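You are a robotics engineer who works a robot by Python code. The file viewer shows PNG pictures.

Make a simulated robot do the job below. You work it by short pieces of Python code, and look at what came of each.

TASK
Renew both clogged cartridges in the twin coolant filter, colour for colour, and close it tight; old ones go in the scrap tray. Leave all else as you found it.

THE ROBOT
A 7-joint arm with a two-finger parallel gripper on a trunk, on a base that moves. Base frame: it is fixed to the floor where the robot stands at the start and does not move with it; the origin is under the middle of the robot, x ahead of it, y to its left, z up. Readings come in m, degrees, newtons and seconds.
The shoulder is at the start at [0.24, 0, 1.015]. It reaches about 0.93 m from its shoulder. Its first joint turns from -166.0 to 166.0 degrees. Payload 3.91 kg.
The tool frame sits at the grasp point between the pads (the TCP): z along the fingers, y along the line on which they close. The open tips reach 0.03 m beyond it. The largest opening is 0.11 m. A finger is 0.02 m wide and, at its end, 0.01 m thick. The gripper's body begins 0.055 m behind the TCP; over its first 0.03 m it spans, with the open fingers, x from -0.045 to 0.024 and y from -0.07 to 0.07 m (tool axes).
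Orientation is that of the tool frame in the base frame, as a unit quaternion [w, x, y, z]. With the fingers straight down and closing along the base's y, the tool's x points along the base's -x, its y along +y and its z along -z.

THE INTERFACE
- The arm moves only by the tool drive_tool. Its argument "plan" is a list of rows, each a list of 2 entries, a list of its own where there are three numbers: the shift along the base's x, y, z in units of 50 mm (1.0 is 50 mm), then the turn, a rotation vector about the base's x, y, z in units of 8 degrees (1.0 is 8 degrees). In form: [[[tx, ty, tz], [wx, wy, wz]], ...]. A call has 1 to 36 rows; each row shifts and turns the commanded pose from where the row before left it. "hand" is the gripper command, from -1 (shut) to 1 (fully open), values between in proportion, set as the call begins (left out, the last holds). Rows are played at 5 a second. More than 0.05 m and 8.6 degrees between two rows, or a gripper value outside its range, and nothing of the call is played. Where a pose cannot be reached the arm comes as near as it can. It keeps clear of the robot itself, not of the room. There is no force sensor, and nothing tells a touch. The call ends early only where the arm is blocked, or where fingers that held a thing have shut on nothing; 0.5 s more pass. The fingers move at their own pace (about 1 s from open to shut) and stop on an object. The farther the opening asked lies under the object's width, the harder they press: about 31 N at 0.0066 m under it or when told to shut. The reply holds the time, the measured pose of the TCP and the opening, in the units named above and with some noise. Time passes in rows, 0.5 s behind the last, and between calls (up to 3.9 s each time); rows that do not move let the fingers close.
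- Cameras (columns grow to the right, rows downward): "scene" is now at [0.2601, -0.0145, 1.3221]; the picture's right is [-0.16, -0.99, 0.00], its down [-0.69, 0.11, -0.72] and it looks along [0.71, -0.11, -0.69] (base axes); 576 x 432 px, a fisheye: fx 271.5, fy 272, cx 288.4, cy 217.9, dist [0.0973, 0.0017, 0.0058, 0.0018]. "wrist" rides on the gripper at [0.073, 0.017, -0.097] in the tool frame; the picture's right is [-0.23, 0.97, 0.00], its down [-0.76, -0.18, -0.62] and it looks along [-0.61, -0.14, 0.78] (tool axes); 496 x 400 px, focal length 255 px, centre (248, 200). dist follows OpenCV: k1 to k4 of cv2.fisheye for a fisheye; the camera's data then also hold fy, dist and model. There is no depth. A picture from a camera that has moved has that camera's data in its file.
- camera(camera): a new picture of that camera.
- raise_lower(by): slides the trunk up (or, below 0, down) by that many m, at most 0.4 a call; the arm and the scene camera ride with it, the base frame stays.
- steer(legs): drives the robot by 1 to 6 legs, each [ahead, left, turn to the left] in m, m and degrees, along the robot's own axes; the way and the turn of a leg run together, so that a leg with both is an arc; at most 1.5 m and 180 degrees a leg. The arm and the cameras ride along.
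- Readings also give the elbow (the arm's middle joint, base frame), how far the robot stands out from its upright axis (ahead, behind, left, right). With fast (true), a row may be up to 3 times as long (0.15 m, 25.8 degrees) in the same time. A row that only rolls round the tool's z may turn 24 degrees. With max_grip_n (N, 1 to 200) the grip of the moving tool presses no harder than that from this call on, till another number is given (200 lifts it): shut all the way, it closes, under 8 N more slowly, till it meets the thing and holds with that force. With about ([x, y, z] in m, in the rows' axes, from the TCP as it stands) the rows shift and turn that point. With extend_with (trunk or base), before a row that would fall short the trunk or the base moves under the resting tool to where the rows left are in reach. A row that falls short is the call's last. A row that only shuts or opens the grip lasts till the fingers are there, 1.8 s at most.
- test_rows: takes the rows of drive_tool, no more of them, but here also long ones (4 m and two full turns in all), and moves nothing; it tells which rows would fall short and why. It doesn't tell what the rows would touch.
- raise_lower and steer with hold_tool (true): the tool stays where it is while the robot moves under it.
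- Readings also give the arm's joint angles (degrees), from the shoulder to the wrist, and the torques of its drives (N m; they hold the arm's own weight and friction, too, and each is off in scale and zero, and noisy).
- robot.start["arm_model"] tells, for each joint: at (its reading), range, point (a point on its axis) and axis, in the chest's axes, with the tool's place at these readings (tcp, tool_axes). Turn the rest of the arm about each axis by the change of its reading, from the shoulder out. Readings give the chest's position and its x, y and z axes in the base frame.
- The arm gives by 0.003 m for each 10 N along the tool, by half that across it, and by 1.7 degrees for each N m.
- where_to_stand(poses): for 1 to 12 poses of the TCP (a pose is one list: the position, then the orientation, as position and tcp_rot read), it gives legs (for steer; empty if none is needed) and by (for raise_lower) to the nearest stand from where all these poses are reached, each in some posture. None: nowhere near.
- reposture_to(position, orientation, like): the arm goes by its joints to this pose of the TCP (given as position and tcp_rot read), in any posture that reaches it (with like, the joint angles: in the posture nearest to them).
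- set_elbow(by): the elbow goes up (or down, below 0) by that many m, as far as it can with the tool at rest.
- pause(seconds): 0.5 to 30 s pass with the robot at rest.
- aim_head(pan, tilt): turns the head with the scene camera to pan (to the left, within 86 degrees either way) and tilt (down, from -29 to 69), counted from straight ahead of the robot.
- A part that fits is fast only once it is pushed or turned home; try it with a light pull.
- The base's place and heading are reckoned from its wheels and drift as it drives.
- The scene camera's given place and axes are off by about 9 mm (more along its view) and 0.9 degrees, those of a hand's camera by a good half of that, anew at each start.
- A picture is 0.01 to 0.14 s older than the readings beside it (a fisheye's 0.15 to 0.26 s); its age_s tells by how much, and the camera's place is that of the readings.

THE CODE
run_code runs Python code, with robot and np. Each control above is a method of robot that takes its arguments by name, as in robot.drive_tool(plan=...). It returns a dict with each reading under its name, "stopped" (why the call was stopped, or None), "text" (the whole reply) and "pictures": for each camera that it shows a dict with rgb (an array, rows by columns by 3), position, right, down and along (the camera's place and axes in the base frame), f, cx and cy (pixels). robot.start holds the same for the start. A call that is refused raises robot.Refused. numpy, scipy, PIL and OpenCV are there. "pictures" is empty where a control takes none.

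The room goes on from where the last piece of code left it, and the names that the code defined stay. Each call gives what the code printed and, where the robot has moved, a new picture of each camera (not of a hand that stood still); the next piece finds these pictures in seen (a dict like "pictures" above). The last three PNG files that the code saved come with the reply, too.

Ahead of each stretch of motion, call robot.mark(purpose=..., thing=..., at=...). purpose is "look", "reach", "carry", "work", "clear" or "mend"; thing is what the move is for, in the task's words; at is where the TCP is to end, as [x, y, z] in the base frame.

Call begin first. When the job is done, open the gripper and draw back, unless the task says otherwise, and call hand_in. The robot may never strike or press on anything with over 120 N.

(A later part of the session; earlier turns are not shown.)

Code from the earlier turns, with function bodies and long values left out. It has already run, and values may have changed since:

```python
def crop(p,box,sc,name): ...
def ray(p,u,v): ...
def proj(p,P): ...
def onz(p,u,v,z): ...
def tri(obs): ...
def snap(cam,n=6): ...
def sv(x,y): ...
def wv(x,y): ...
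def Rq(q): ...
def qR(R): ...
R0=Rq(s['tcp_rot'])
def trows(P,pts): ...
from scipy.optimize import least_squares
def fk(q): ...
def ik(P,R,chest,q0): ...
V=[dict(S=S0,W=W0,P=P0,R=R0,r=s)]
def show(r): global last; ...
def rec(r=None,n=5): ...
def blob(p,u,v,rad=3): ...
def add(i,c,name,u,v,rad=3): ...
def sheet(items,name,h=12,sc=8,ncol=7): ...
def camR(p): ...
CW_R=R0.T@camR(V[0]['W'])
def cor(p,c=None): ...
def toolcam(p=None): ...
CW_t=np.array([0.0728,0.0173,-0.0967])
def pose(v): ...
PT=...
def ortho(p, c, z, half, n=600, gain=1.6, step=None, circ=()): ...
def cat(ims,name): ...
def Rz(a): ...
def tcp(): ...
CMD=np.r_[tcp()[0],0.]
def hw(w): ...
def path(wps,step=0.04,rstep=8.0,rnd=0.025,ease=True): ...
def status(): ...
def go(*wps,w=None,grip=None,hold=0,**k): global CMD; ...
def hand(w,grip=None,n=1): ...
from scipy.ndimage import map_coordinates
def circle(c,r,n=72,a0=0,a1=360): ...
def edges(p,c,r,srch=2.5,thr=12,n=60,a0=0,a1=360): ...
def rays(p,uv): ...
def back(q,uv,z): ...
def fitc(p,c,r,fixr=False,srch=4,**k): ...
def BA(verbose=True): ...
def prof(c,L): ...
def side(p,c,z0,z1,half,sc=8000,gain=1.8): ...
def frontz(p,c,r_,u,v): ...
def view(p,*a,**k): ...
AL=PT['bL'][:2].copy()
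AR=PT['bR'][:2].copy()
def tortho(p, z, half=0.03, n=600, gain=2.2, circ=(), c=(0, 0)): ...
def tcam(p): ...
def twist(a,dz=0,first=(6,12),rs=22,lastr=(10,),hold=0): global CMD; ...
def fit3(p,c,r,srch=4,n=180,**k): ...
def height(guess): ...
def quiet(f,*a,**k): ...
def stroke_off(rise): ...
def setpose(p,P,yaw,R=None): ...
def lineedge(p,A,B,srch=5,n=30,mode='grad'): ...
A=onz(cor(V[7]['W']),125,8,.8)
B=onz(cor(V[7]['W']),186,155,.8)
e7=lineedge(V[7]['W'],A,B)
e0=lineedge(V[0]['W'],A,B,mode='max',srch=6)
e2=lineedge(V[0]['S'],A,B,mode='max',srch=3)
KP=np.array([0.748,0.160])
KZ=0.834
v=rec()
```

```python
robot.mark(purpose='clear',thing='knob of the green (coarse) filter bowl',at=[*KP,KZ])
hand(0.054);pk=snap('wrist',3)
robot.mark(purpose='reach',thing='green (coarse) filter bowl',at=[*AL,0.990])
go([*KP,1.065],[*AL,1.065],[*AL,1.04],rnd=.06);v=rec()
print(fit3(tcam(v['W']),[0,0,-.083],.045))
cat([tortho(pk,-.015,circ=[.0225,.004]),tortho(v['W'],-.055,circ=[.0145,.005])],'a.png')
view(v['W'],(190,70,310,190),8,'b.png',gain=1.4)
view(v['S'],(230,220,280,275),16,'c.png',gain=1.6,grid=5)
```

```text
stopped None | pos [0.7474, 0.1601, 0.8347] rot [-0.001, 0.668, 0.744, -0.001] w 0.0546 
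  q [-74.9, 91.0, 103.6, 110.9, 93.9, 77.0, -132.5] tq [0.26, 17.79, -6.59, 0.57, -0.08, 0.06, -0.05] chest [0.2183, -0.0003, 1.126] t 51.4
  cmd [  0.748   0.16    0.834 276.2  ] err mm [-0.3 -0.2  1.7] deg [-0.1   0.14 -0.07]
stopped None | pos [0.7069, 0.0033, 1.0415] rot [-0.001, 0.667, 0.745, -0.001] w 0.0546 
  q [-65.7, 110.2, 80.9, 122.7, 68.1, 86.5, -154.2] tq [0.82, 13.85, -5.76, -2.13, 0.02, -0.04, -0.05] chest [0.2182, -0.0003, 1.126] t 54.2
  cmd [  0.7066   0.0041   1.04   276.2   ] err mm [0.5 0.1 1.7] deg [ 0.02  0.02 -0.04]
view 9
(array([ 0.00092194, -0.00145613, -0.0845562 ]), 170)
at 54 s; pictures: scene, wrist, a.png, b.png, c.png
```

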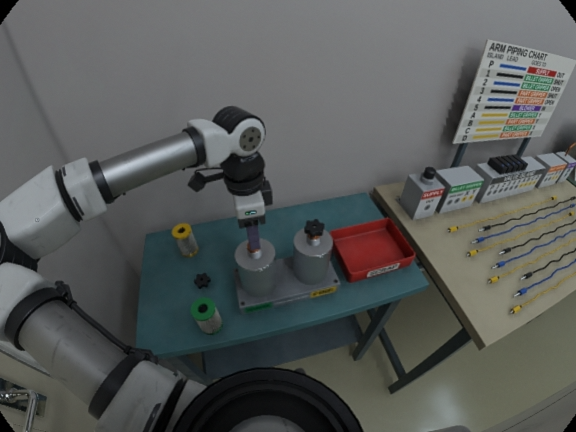

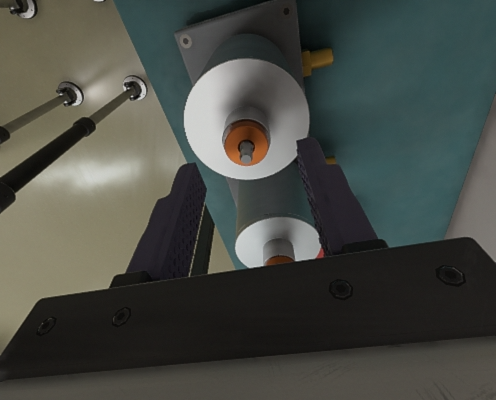

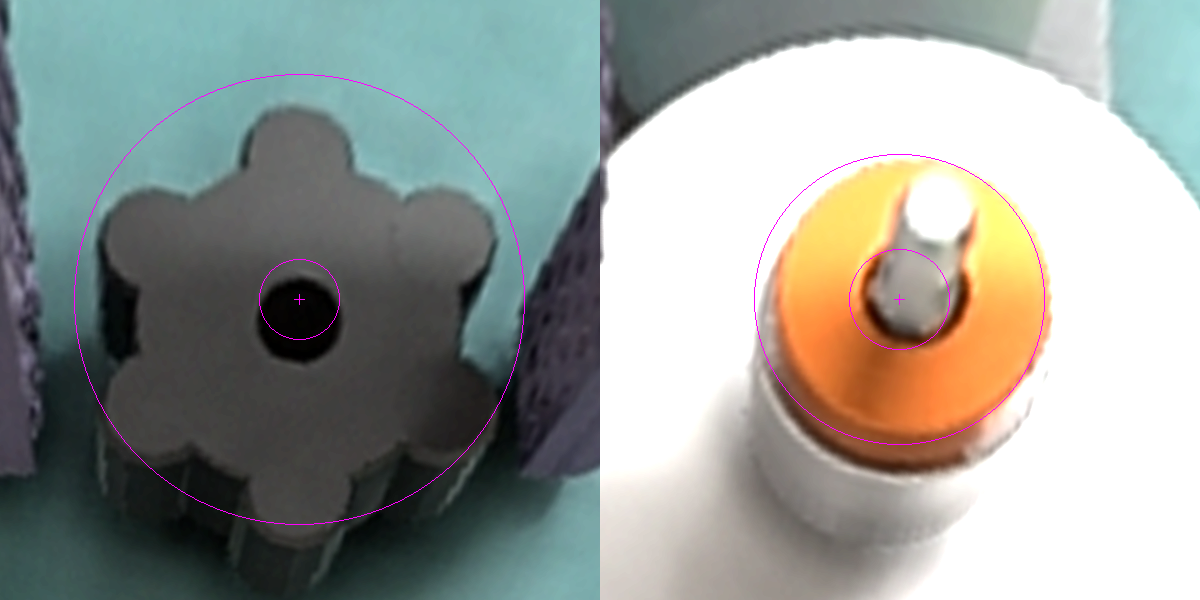

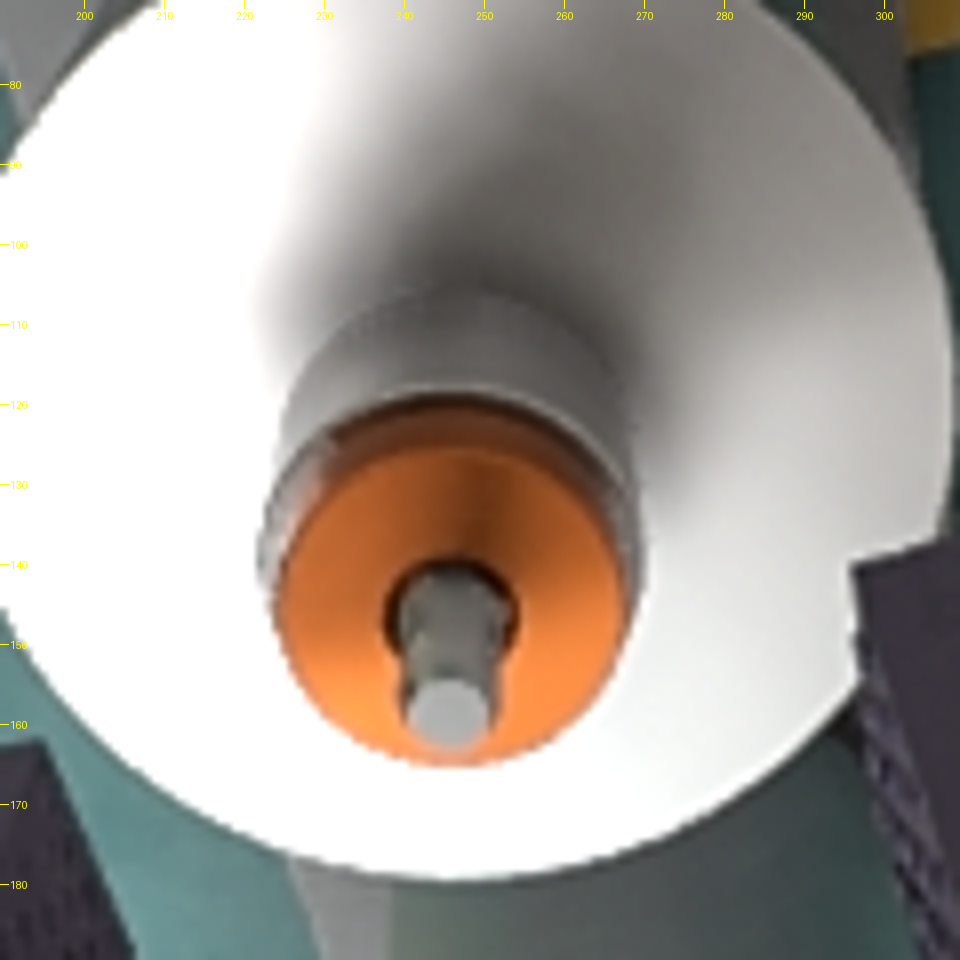

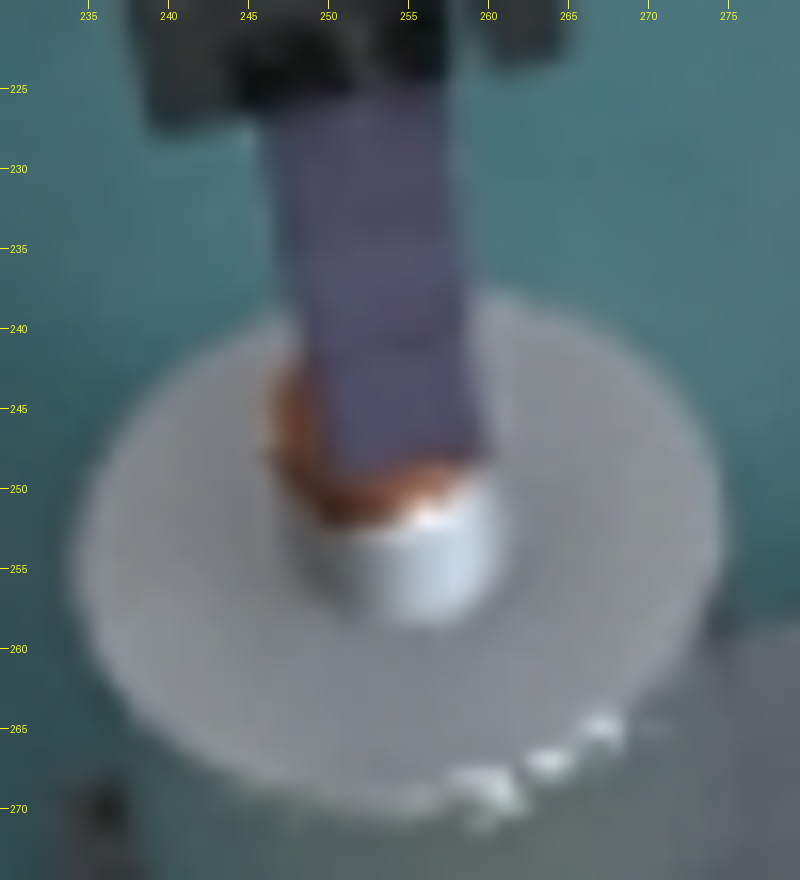

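```python
BIAS=np.array([0,-.0003,0])
def tobase(c): return CMD[:3]+Rz(CMD[3])@(np.array(c)-BIAS)
c,_=fit3(tcam(V[9]['W']),[0,0,-.083],.045);A1=tobase(c);print(A1)
q=cor(tcam(V[9]['W']))
for nm,u,v_ in(('rod top',245.6,158.6),('ring hole',245.8,146.5)):
    print(nm,[ (z,onz(q,u,v_,z+c[2]-.9568)[:2].round(4)) for z in(.984,.986,.988,.998,1.0,1.002)])
robot.mark(purpose='reach',thing='green (coarse) filter bowl',at=[*A1[:2],A1[2]+.0335])
go([*A1[:2],A1[2]+.0335],w=.046,step=.025)
hand(0);v=rec()
print(fit3(tcam(v['W']),[0,0,-.0335],.045))
view(v['W'],(130,70,370,270),5,'b.png',gain=1.4)
```

```text
[0.70553568 0.00304656 0.9554438 ]
rod top [(0.984, array([ 0.0102, -0.0041])), (0.986, array([ 0.0091, -0.0038])), (0.988, array([ 0.008 , -0.0035])), (0.998, array([ 0.0024, -0.0021])), (1.0, array([ 0.0013, -0.0018])), (1.002, array([ 0.0002, -0.0015]))]
ring hole [(0.984, array([ 0.0016, -0.0018])), (0.986, array([ 0.0007, -0.0016])), (0.988, array([-0.0003, -0.0013])), (0.998, array([-0.0053,  0.    ])), (1.0, array([-0.0063,  0.0003])), (1.002, array([-0.0073,  0.0005]))]
stopped None | pos [0.7055, 0.0032, 0.9902] rot [-0.001, 0.668, 0.744, -0.001] w 0.0464 
  q [-64.7, 107.0, 87.1, 125.2, 74.2, 82.6, -156.1] tq [0.06, 15.26, -6.24, -1.1, -0.09, -0.01, -0.07] chest [0.2183, -0.0003, 1.1252] t 55.3
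  cmd [  0.7055   0.003    0.9889 276.2   ] err mm [ 0.3 -0.5  1.1] deg [ 0.    0.09 -0.01]
stopped None | pos [0.7053, 0.0031, 0.9903] rot [0.0, 0.668, 0.744, -0.001] w 0.0318 
  q [-64.8, 107.0, 87.0, 125.2, 74.2, 82.6, -156.1] tq [0.77, 15.04, -5.93, -1.63, -0.18, 0.16, -0.09] chest [0.2182, -0.0003, 1.1252] t 56.3
  cmd [  0.7055   0.003    0.9889 276.2   ] err mm [ 0.1 -0.6  1.3] deg [-0.01  0.05 -0.03]
view 10
(array([-0.0002035 , -0.00012012, -0.0332471 ]), 140)
at 56 s; pictures: scene, wrist, b.png
```

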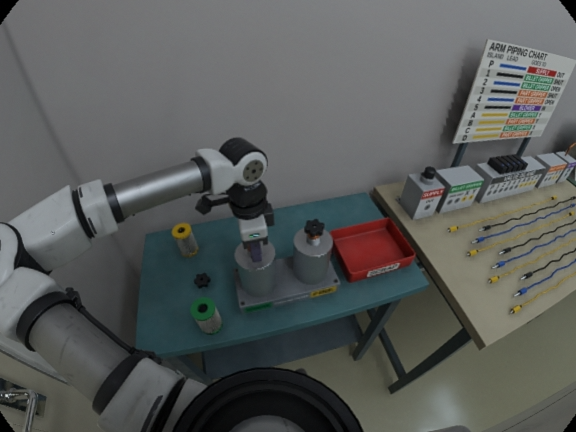

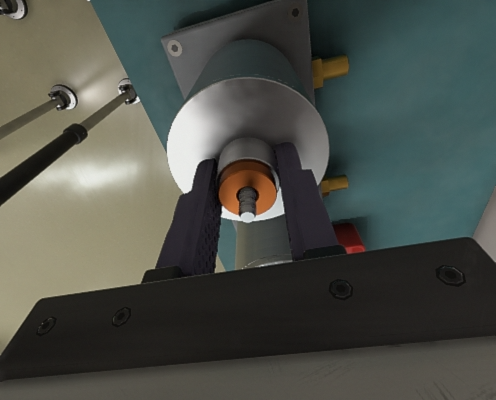

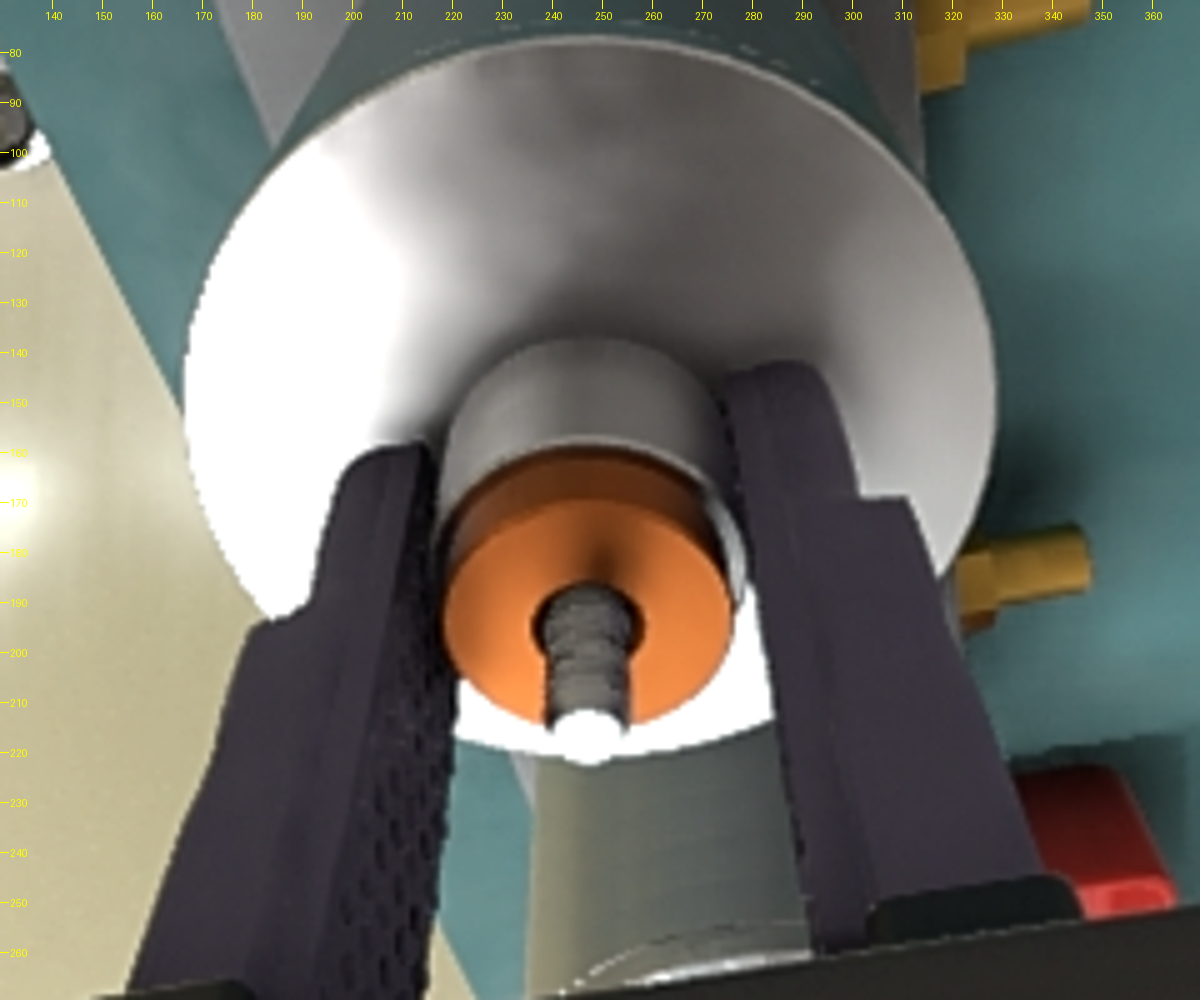

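```python
BP=np.array([0.872,0.045]);GB1=CMD.copy()
robot.mark(purpose='carry',thing='green (coarse) filter bowl',at=[*BP,0.952])
def multi(segs,w=None):
    global CMD
    rows=[];c0=CMD.copy()
    for wps,k in segs:
        rr,end=path(wps,**k);rows+=rr;CMD=end
    t=robot.test_rows(plan=rows)['text']
    if 'short: row' in t or len(rows)>36: CMD=c0;raise Exception(t+str(len(rows)))
    r=robot.drive_tool(plan=rows,**({} if w is None else {'hand':hw(w)}));show(r);status()
    if r['stopped']: raise Exception(r['text'])
multi([([[*A1[:2],CMD[2]+.024]],dict(step=.008,ease=False)),([[*A1[:2],1.178]],dict(step=.028))])
v=rec()
print(fit3(tcam(v['W']),[0,0,-.0335],.045))
cat([tortho(V[10]['W'],-.004,.02,gain=1.4,circ=[.0138,.0052]),tortho(v['W'],-.004,.02,gain=1.4,circ=[.0138,.0052])],'a.png')
view(v['S'],(200,150,320,320),6,'b.png',gain=1.6)
```

```text
stopped None | pos [0.7063, 0.0022, 1.179] rot [0.0, 0.668, 0.744, -0.001] w 0.0318 
  q [-65.8, 118.0, 66.5, 111.0, 55.0, 99.2, -150.2] tq [0.47, 14.3, -6.67, -3.77, -0.03, 0.06, -0.06] chest [0.2187, -0.0003, 1.1254] t 59.0
  cmd [  0.7055   0.003    1.178  276.2   ] err mm [ 0.6 -0.  -0.1] deg [-0.01  0.06 -0.  ]
view 11
(array([-0.00020446, -0.00011939, -0.03328862]), 142)
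at 59 s; pictures: scene, wrist, a.png, b.png
```

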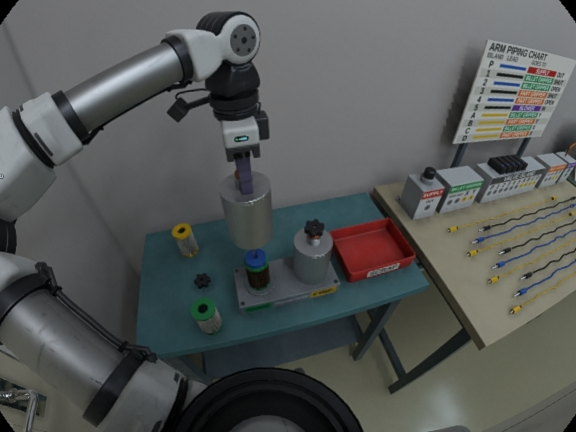

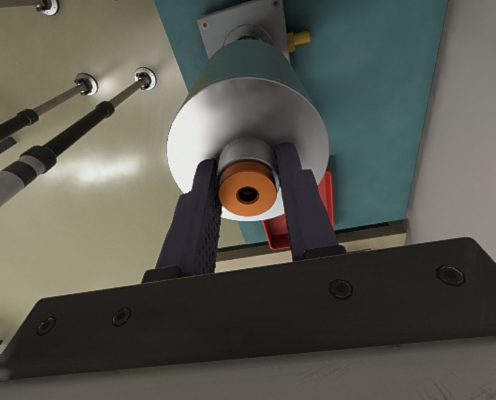

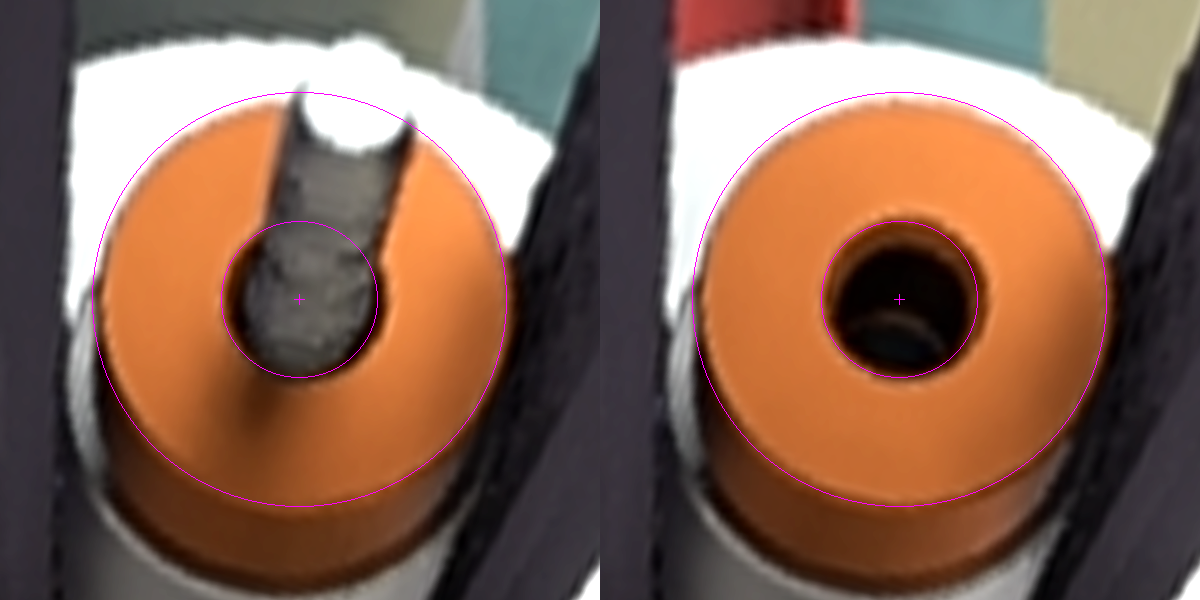

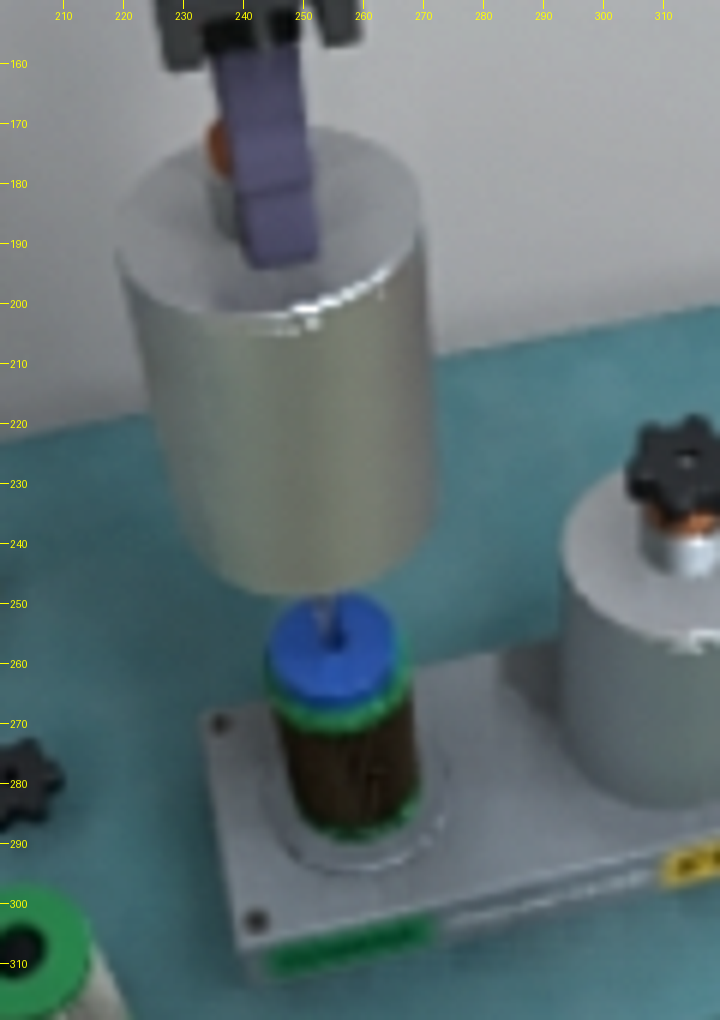

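```python
zb=frontz(V[11]['S'],AL,.045,251,248.6);zt=frontz(V[11]['S'],AL,.045,245,202);print(zb,zt,zt-zb)
print(frontz(V[0]['W'],AR,.045,256,167.5),frontz(V[2]['S'],AR,.045,311,284))
print([onz(cor(V[11]['S']),u,v_,.8).round(3) for u,v_ in[(205,220.5),(275,208.3)]],[onz(cor(V[10]['W']),u,v_,.818).round(3) for u,v_ in[(348,65),(348,180)]])
assert abs(zt-zb-.12)<.006
BZ=0.952
go([*BP,1.175],[*BP,BZ+.012],rnd=.05,step=.03)
go([*BP,BZ],step=.004);v=rec()
print(fit3(tcam(v['W']),[0,0,-.0335],.045))
view(v['W'],(160,20,340,230),5,'a.png',gain=1.8)
view(v['S'],(200,150,320,320),6,'b.png',gain=1.6)
```

```text
1.0277 1.1458 0.11809999999999987
0.8385 0.8394
[array([0.992, 0.166, 0.8  ]), array([ 1.011, -0.074,  0.8  ])] [array([0.801, 0.012, 0.818]), array([ 0.816, -0.121,  0.818])]
stopped None | pos [0.8732, 0.0445, 0.9644] rot [-0.001, 0.668, 0.744, -0.001] w 0.0318 
  q [-49.9, 101.2, 94.5, 90.3, 78.7, 85.5, -135.8] tq [0.09, 23.06, -8.26, -1.04, -0.14, 0.1, -0.05] chest [0.2197, 0.0, 1.1246] t 62.2
  cmd [  0.872   0.045   0.964 276.2  ] err mm [-0.1  0.4  0.8] deg [-0.17  0.14 -0.04]
stopped None | pos [0.873, 0.045, 0.9524] rot [0.0, 0.668, 0.744, -0.001] w 0.0318 
  q [-49.7, 100.3, 95.4, 90.5, 79.5, 84.6, -135.9] tq [0.29, 22.29, -7.93, -1.27, 0.03, -0.03, -0.02] chest [0.2198, -0.0001, 1.1245] t 63.4
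  cmd [  0.872   0.045   0.952 276.2  ] err mm [ 0.8  0.3 -0.2] deg [-0.04  0.06 -0.03]
view 12
(array([-0.00024445, -0.00025817, -0.03323051]), 143)
at 63 s; pictures: scene, wrist, a.png, b.png
```

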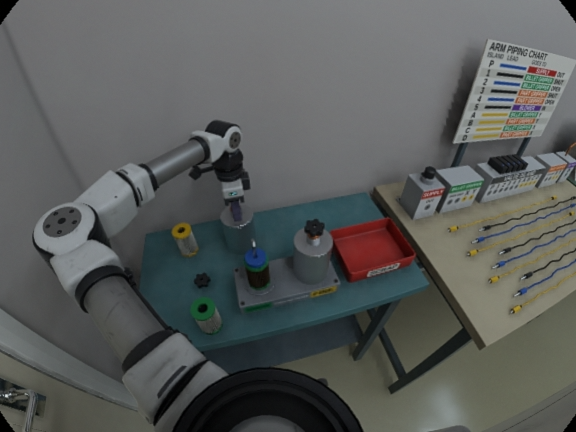

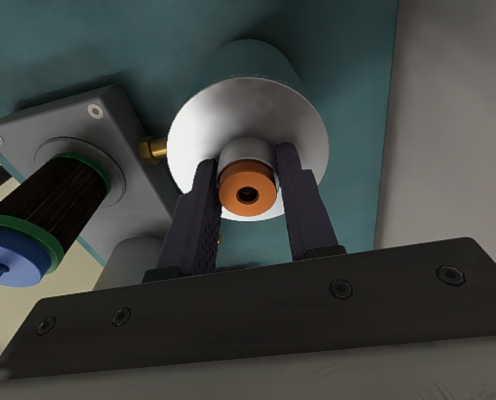

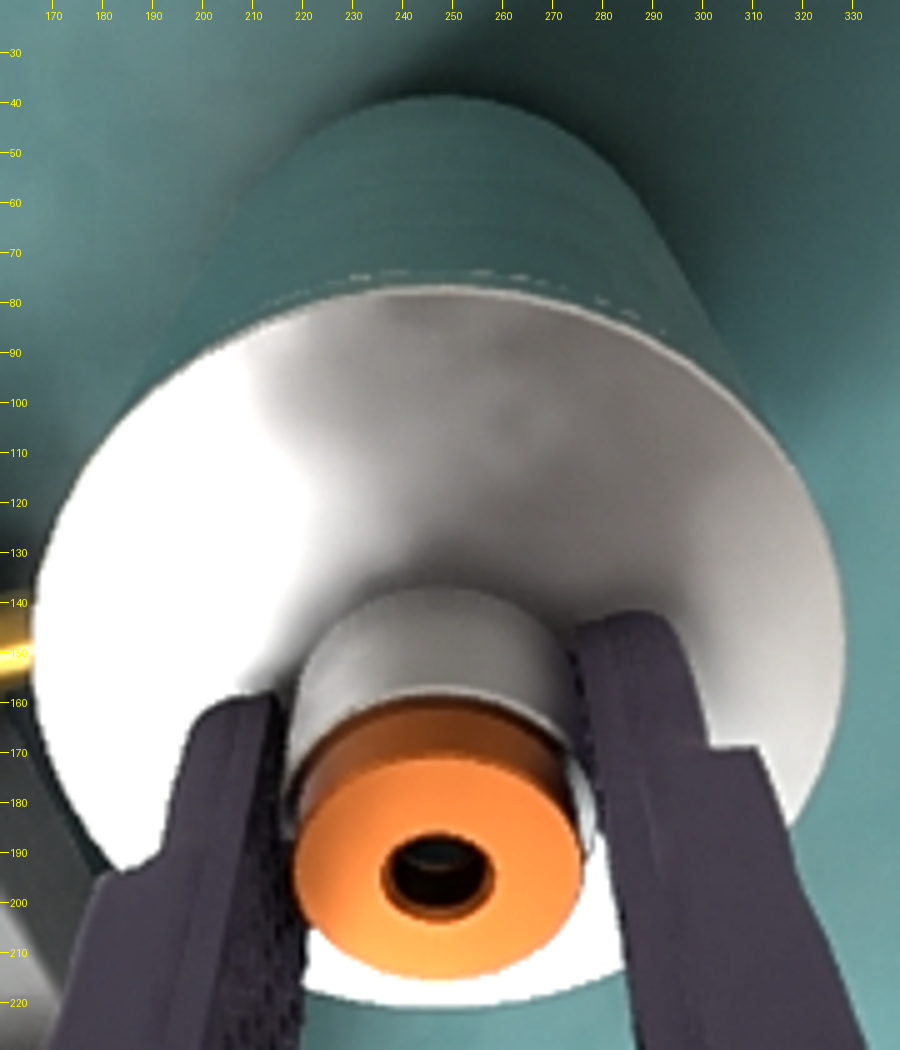

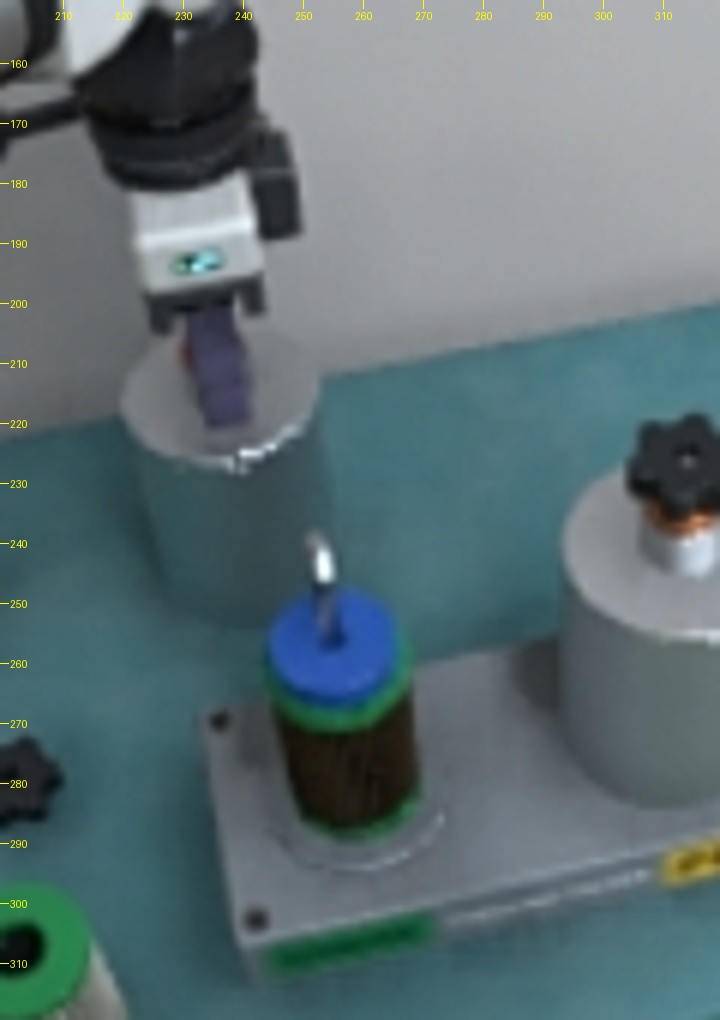

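```python
robot.mark(purpose='clear',thing='green (coarse) filter bowl',at=[*BP,BZ])
hand(0.066);pb=snap('wrist',3);cb,n=fit3(tcam(pb),[0,0,-.0335],.045);print(cb,n);BPark=tobase(cb)
robot.mark(purpose='reach',thing='blue hold-down disc on the old green cartridge',at=[*A1[:2],0.965])
go([*BP,1.06],[*A1[:2],1.06],[*A1[:2],1.01],rnd=.03);v=rec()
view(v['W'],(170,40,330,230),6,'a.png',gain=1.8)
view(V[12]['W'],(0,120,140,300),6,'b.png',gain=1.8)
```

```text
stopped None | pos [0.872, 0.0448, 0.9539] rot [0.0, 0.668, 0.744, -0.001] w 0.0656 
  q [-49.8, 100.3, 95.4, 90.5, 79.6, 84.6, -136.0] tq [0.28, 20.09, -6.64, -0.72, -0.09, 0.05, -0.05] chest [0.2193, 0.0, 1.1247] t 64.4
  cmd [  0.872   0.045   0.952 276.2  ] err mm [0.5 1.2 0.5] deg [ 0.01  0.07 -0.1 ]
[-0.0001578  -0.00029108 -0.03603252] 133
stopped None | pos [0.7036, 0.0033, 1.0111] rot [0.0, 0.668, 0.744, -0.001] w 0.0656 
  q [-65.1, 107.8, 84.2, 124.4, 71.9, 84.7, -155.6] tq [0.52, 14.45, -6.02, -1.46, -0.08, 0.07, -0.06] chest [0.2193, 0.0, 1.1247] t 66.8
  cmd [  0.7055   0.003    1.01   276.2   ] err mm [-0.1  0.2  0.3] deg [-0.04  0.15  0.04]
view 13
at 67 s; pictures: scene, wrist, a.png, b.png
```

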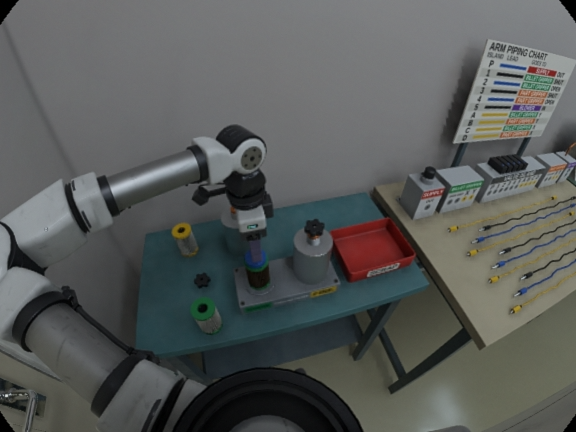

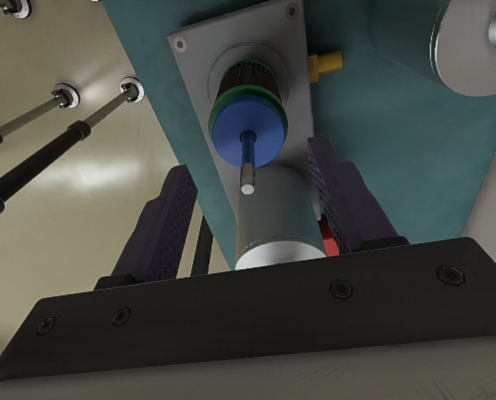

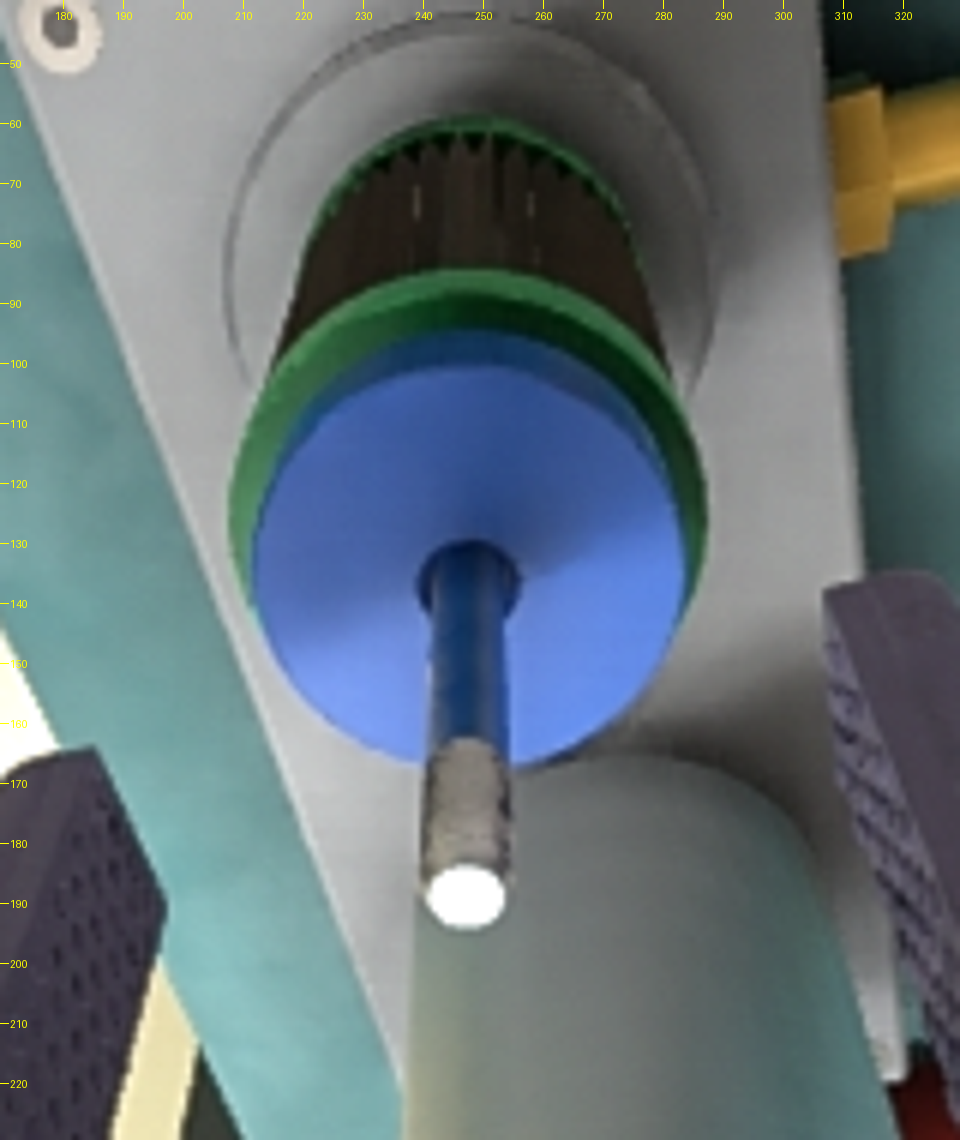

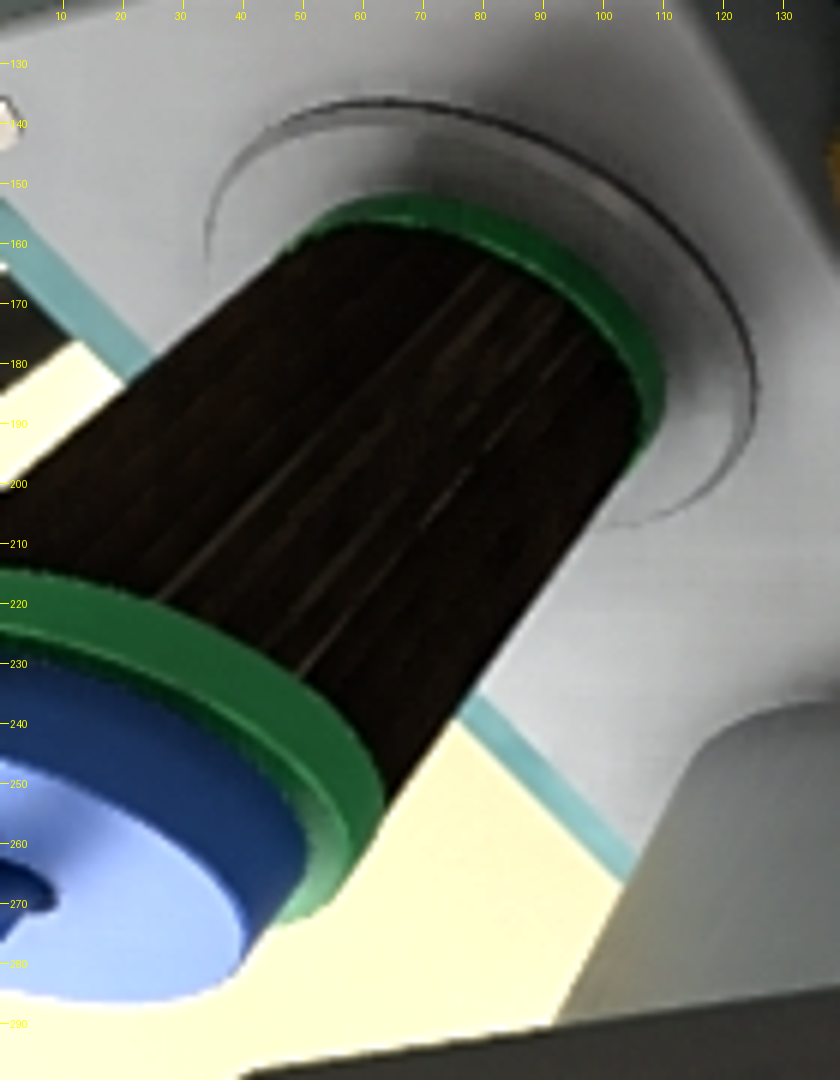

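```python
TAB=0.798
p=tcam(V[13]['W']);q=cor(p)
for z in(-.008,-.010,-.012):print('rod',z,onz(q,247,188.8,z).round(4))
for z in(-.066,-.069,-.072,-.075):
    c=onz(q,247.5,136.8,z);c,r_,e=fitc(p,c,.0235,a0=-140,a1=140,n=120,srch=3);print('disc',c.round(4),round(r_,4),len(e))
print('disc top',frontz(p,np.array([0,-.0003]),.024,247.5,100.3),'disc foot',frontz(p,np.array([0,-.0003]),.024,247.5,94.3),'cart top',frontz(p,np.array([0,-.0003]),.028,247.5,88),'cart foot',frontz(p,np.array([0,-.0003]),.028,247.5,58.7))
W=V[12]['W'];print('V12',frontz(W,AL,.024,20,255),frontz(W,AL,.024,30,238),frontz(W,AL,.028,35,235),frontz(W,AL,.028,90,160))
print(tri([(cor(V[12]['S']),254.5,255.7),(cor(V[13]['W']),247.5,136.8)]))
cat([tortho(V[13]['W'],-.070,.035,circ=[.024,.0055]),tortho(V[13]['W'],-.079,.035,circ=[.028])],'a.png')
```

```text
rod -0.008 [-0.0008 -0.0003 -0.008 ]
rod -0.01 [ 0.0006 -0.0006 -0.01  ]
rod -0.012 [ 0.002 -0.001 -0.012]
disc [-0.0002 -0.0002 -0.066 ] 0.0237 102
disc [ 0.0011 -0.0006 -0.069 ] 0.0242 102
disc [ 0.0025 -0.0009 -0.072 ] 0.0246 102
disc [ 0.0039 -0.0013 -0.075 ] 0.0251 102
disc top -0.067 disc foot -0.0789 cart top -0.0783 cart foot -0.1708
V12 0.9439 0.9315 0.9306 0.8442
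(array([0.7054, 0.0049, 0.9471]), [0.0003, 0.0003])
at 67 s; pictures: a.png
```

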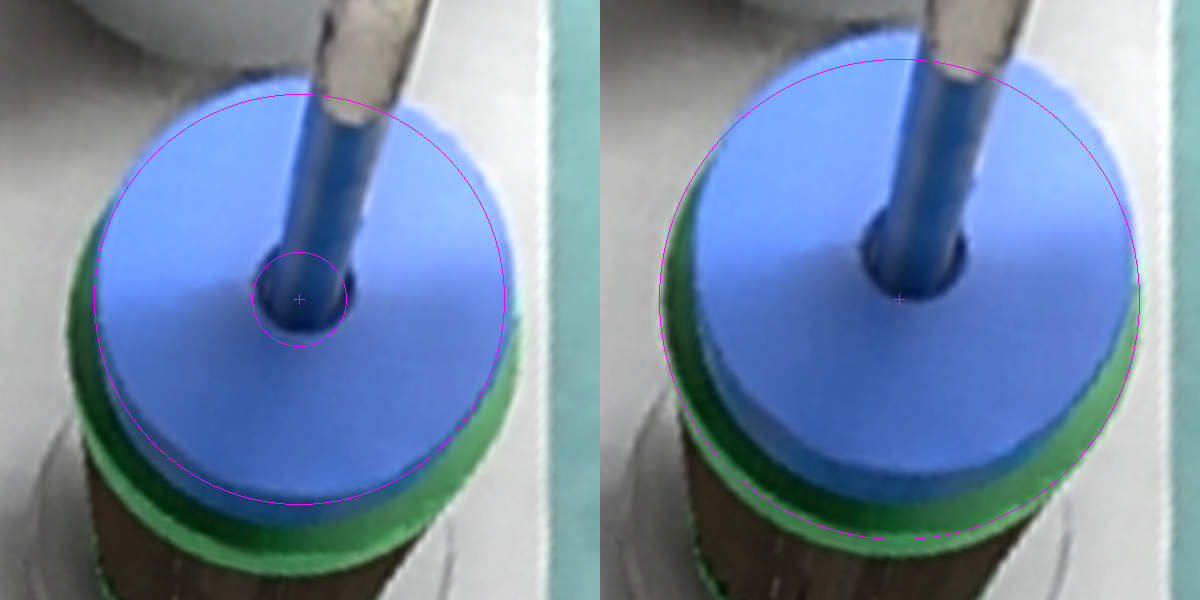

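```python
robot.mark(purpose='reach',thing='blue hold-down disc on the old green cartridge',at=[*A1[:2],0.9635])
go([*A1[:2],0.9635],step=.02)
hand(0);v=rec();print(fit3(tcam(v['W']),[0,0,-.0205],.024))
G=np.array([0.622,0.134])
robot.mark(purpose='carry',thing='blue hold-down disc, to the new green cartridge',at=[*G,0.921])
go([*A1[:2],1.06],step=.02);v=rec();print(fit3(tcam(v['W']),[0,0,-.0205],.024))
cat([tortho(V[-2]['W'],-.0205,.035,circ=[.024,.006]),tortho(V[-1]['W'],-.0205,.035,circ=[.024,.006])],'a.png')
view(v['S'],(215,195,295,305),9,'b.png',gain=1.8)
```

```text
stopped None | pos [0.7059, 0.0025, 0.9642] rot [0.0, 0.668, 0.744, -0.001] w 0.0656 
  q [-64.2, 105.2, 90.4, 125.8, 77.6, 80.8, -156.8] tq [-0.14, 15.11, -6.03, -0.78, -0.07, 0.07, -0.06] chest [0.2194, -0.0001, 1.1246] t 68.1
  cmd [  0.7055   0.003    0.9635 276.2   ] err mm [0.2 0.6 0.4] deg [-0.14  0.13 -0.07]
stopped None | pos [0.7058, 0.0024, 0.9642] rot [0.0, 0.668, 0.744, -0.001] w 0.0552 
  q [-64.2, 105.2, 90.4, 125.9, 77.7, 80.8, -156.9] tq [0.29, 15.0, -5.97, -0.98, -0.09, 0.03, -0.06] chest [0.2194, 0.0, 1.1246] t 69.2
  cmd [  0.7055   0.003    0.9635 276.2   ] err mm [0.1 0.5 0.4] deg [-0.14  0.13 -0.07]
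view 14
(array([ 0.00077622, -0.00044118, -0.02090772]), 148)
stopped None | pos [0.7056, 0.0039, 1.0614] rot [0.0, 0.668, 0.744, -0.001] w 0.0472 
  q [-65.8, 110.8, 78.1, 121.6, 66.1, 88.8, -153.9] tq [0.21, 14.66, -5.97, -2.26, -0.11, 0.09, -0.03] chest [0.2171, -0.0003, 1.1247] t 70.9
  cmd [  0.7055   0.003    1.06   276.2   ] err mm [0.  0.6 0.4] deg [-0.15  0.21 -0.12]
view 15
(array([ 0.00134528, -0.00068143, -0.02343752]), 140)
at 71 s; pictures: scene, wrist, a.png, b.png
```

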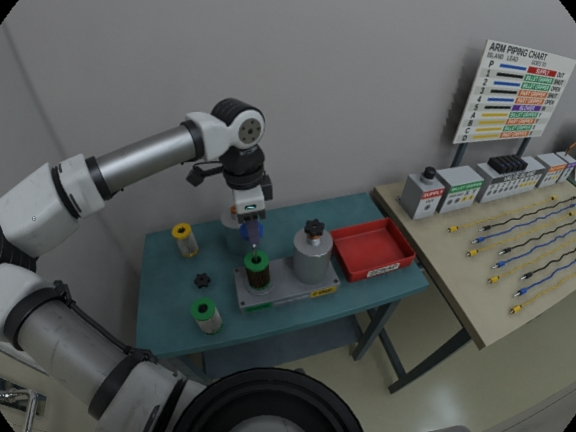

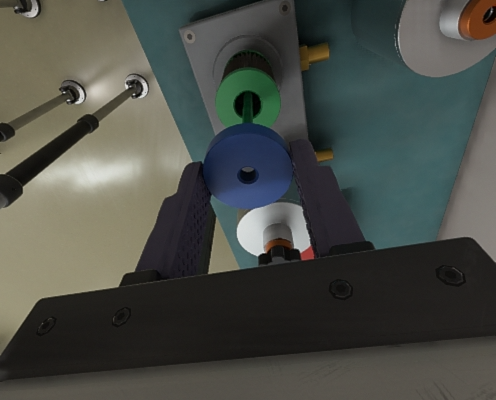

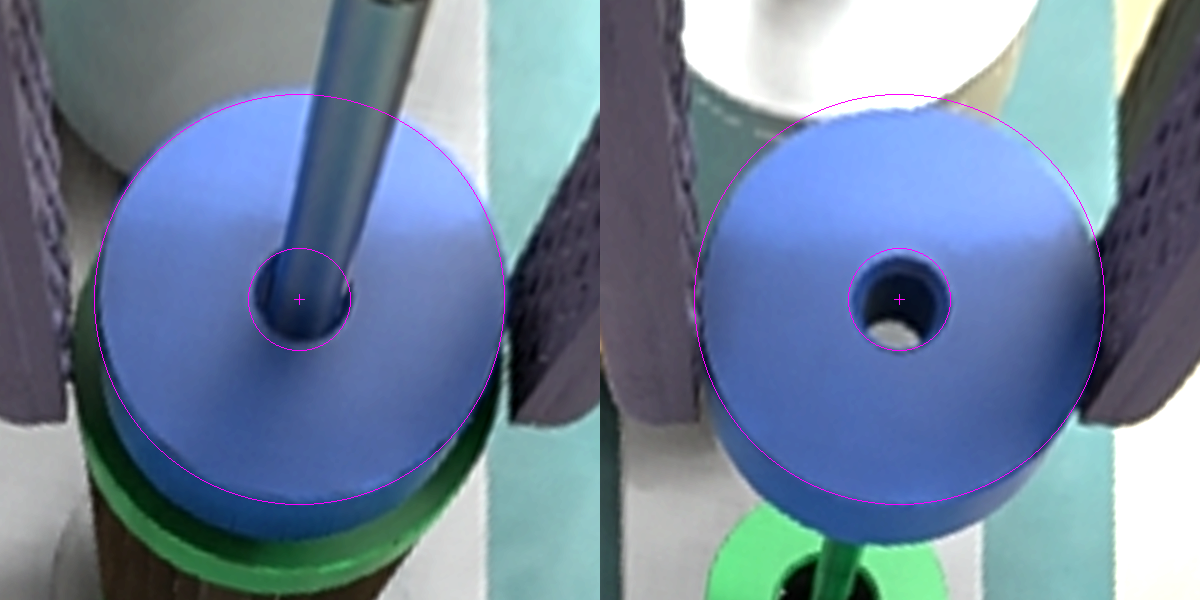

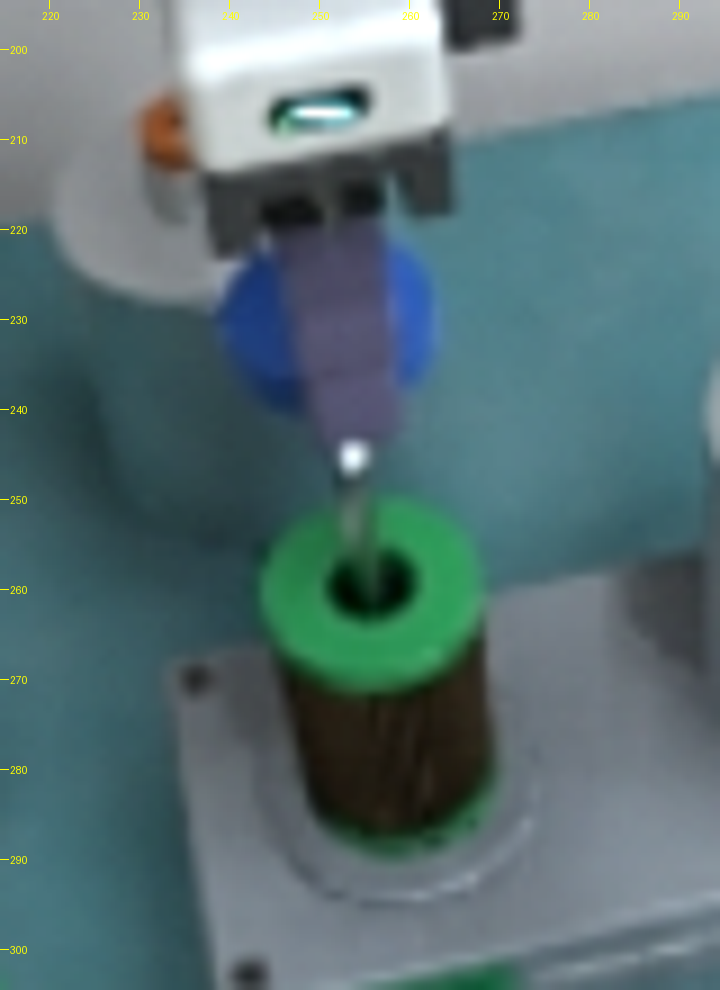

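```python
def fit5(p,c,r,**k):
    c,n=fit3(p,c,r,**k);q=cor(p);k.pop('srch',None);e=edges(p,c,r,2.5,n=180,**k);d=rays(q,e)
    def f(x):
        nn=np.array([x[3],x[4],1]);B=q['position']+d*(((x[:3]-q['position'])@nn)/(d@nn))[:,None];return np.linalg.norm(B-x[:3],axis=1)-r
    o=least_squares(f,np.r_[c,0,0],loss='cauchy',f_scale=.0002);return o.x[:3].round(4),np.degrees(o.x[3:]).round(1),int((abs(o.fun)<.0003).sum())
print(fit5(tcam(V[15]['W']),[0,0,-.023],.024,a0=-100,a1=100),fit5(tcam(V[14]['W']),[0,0,-.021],.024,a0=-100,a1=100))
print(fit5(tcam(V[15]['W']),[0,0,-.023],.024),fit5(tcam(V[14]['W']),[0,0,-.021],.024))
print('old top',fit3(tcam(V[15]['W']),[0,0,-.128],.028,srch=2.5))
go([*G,1.06],[*G,0.99],rnd=.04);v=rec()
c,n=fit3(tcam(v['W']),[0,0,-.103],.028,srch=3);print(c,n,tobase(c))
cat([tortho(V[-1]['W'],c[2],.04,circ=[.028,.011],c=c[:2]),tortho(V[-1]['W'],-.0225,.035,circ=[.024,.006])],'a.png')
```

```text
(array([ 0.0029, -0.0007, -0.0244]), array([2.3, 0.6]), 135) (array([ 0.0012, -0.0007, -0.0212]), array([ 0.2, -1. ]), 143)
(array([ 0.0009, -0.0007, -0.0228]), array([ 0.3, -0.7]), 128) (array([ 0.0009, -0.0006, -0.0213]), array([-0.9, -0.8]), 131)
old top (array([ 0.00008287, -0.00022391, -0.1289326 ]), 97)
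stopped None | pos [0.6236, 0.1334, 0.9906] rot [0.0, 0.668, 0.744, -0.001] w 0.0472 
  q [-92.7, 100.0, 81.2, 135.0, 76.6, 89.1, -139.2] tq [0.49, 14.33, -5.83, -0.96, -0.1, 0.01, -0.09] chest [0.2171, -0.0002, 1.1252] t 72.8
  cmd [  0.622   0.134   0.99  276.2  ] err mm [ 0.9 -0.  -0.4] deg [-0.13  0.19 -0.16]
view 16
[-0.00058275 -0.00126859 -0.1009791 ] 74 [0.62097414 0.13447473 0.8890209 ]
at 73 s; pictures: scene, wrist, a.png
```

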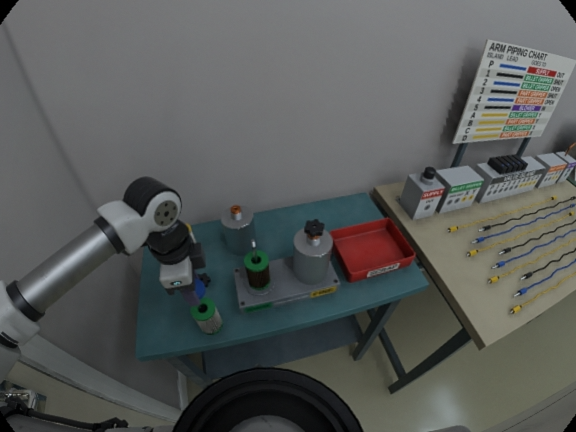

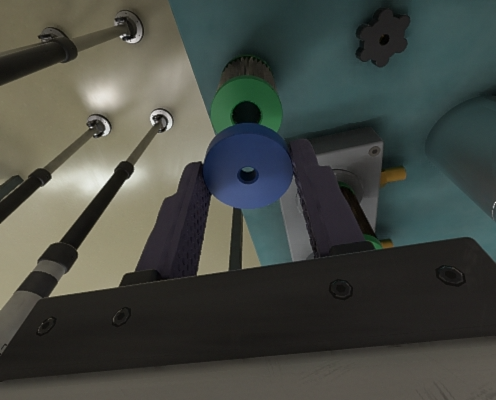

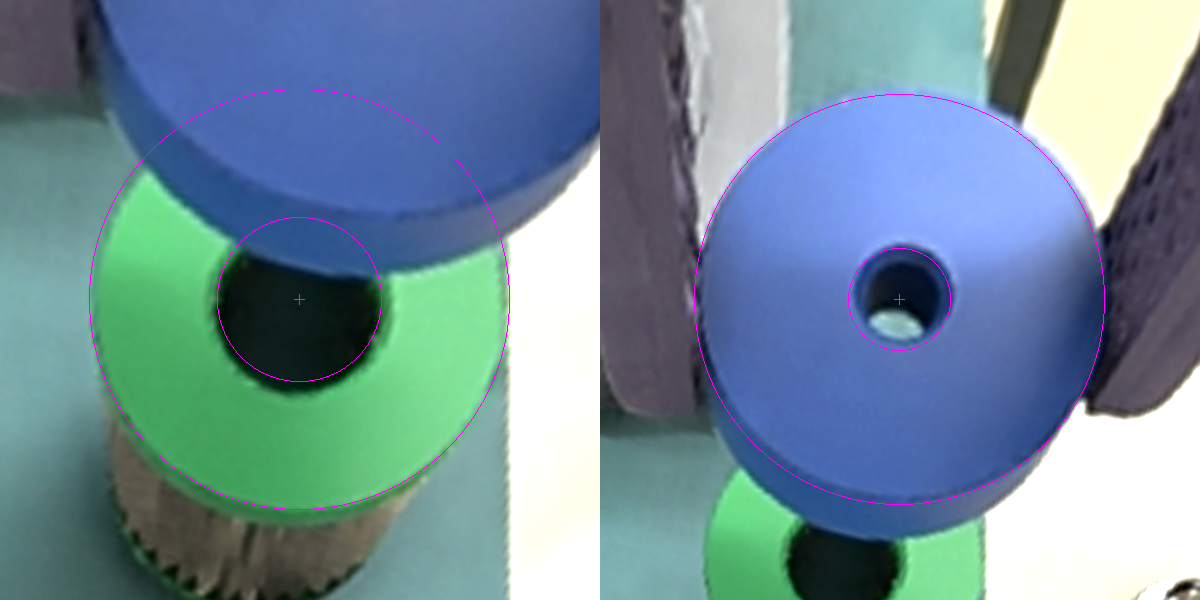

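```python
G=np.array([0.6211,0.1349])
multi([([[*G,0.930]],dict(step=.022)),([[*G,0.9215]],dict(step=.003,ease=False))])
p1=snap('wrist',3);print(fit3(tcam(p1),[0,0,-.0225],.024))
robot.mark(purpose='clear',thing='blue hold-down disc',at=[*G,0.9215])
hand(0.072);v=rec()
print('disc',fit3(tcam(v['W']),[0,0,-.0225],.024),'cart',fit3(tcam(v['W']),[0,0,-.034],.028,srch=2.5,a0=70,a1=290))
cat([tortho(p1,-.0225,.04,circ=[.024,.006]),tortho(V[-1]['W'],-.0225,.04,circ=[.024,.006])],'a.png')
```

```text
stopped None | pos [0.6212, 0.1346, 0.9233] rot [0.0, 0.668, 0.744, -0.001] w 0.0472 
  q [-92.2, 96.2, 92.1, 136.5, 87.1, 84.1, -140.3] tq [0.13, 13.96, -5.84, -0.04, -0.04, -0.01, -0.04] chest [0.2171, -0.0002, 1.1252] t 74.7
  cmd [  0.6211   0.1349   0.9215 276.2   ] err mm [0.7 0.6 1.1] deg [-0.04  0.14 -0.09]
(array([ 0.00120889, -0.00055407, -0.02320233]), 150)
stopped None | pos [0.6213, 0.1346, 0.9234] rot [0.0, 0.668, 0.744, -0.001] w 0.072 
  q [-92.2, 96.2, 92.1, 136.5, 87.1, 84.1, -140.3] tq [0.3, 14.5, -5.62, 0.01, -0.09, 0.06, -0.05] chest [0.2171, -0.0002, 1.1252] t 75.5
  cmd [  0.6211   0.1349   0.9215 276.2   ] err mm [0.7 0.6 1.1] deg [-0.05  0.13 -0.08]
view 17
disc (array([ 0.00112016, -0.00058436, -0.02509105]), 161) cart (array([ 0.00128077, -0.00015584, -0.03590347]), 158)
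at 76 s; pictures: scene, wrist, a.png
```

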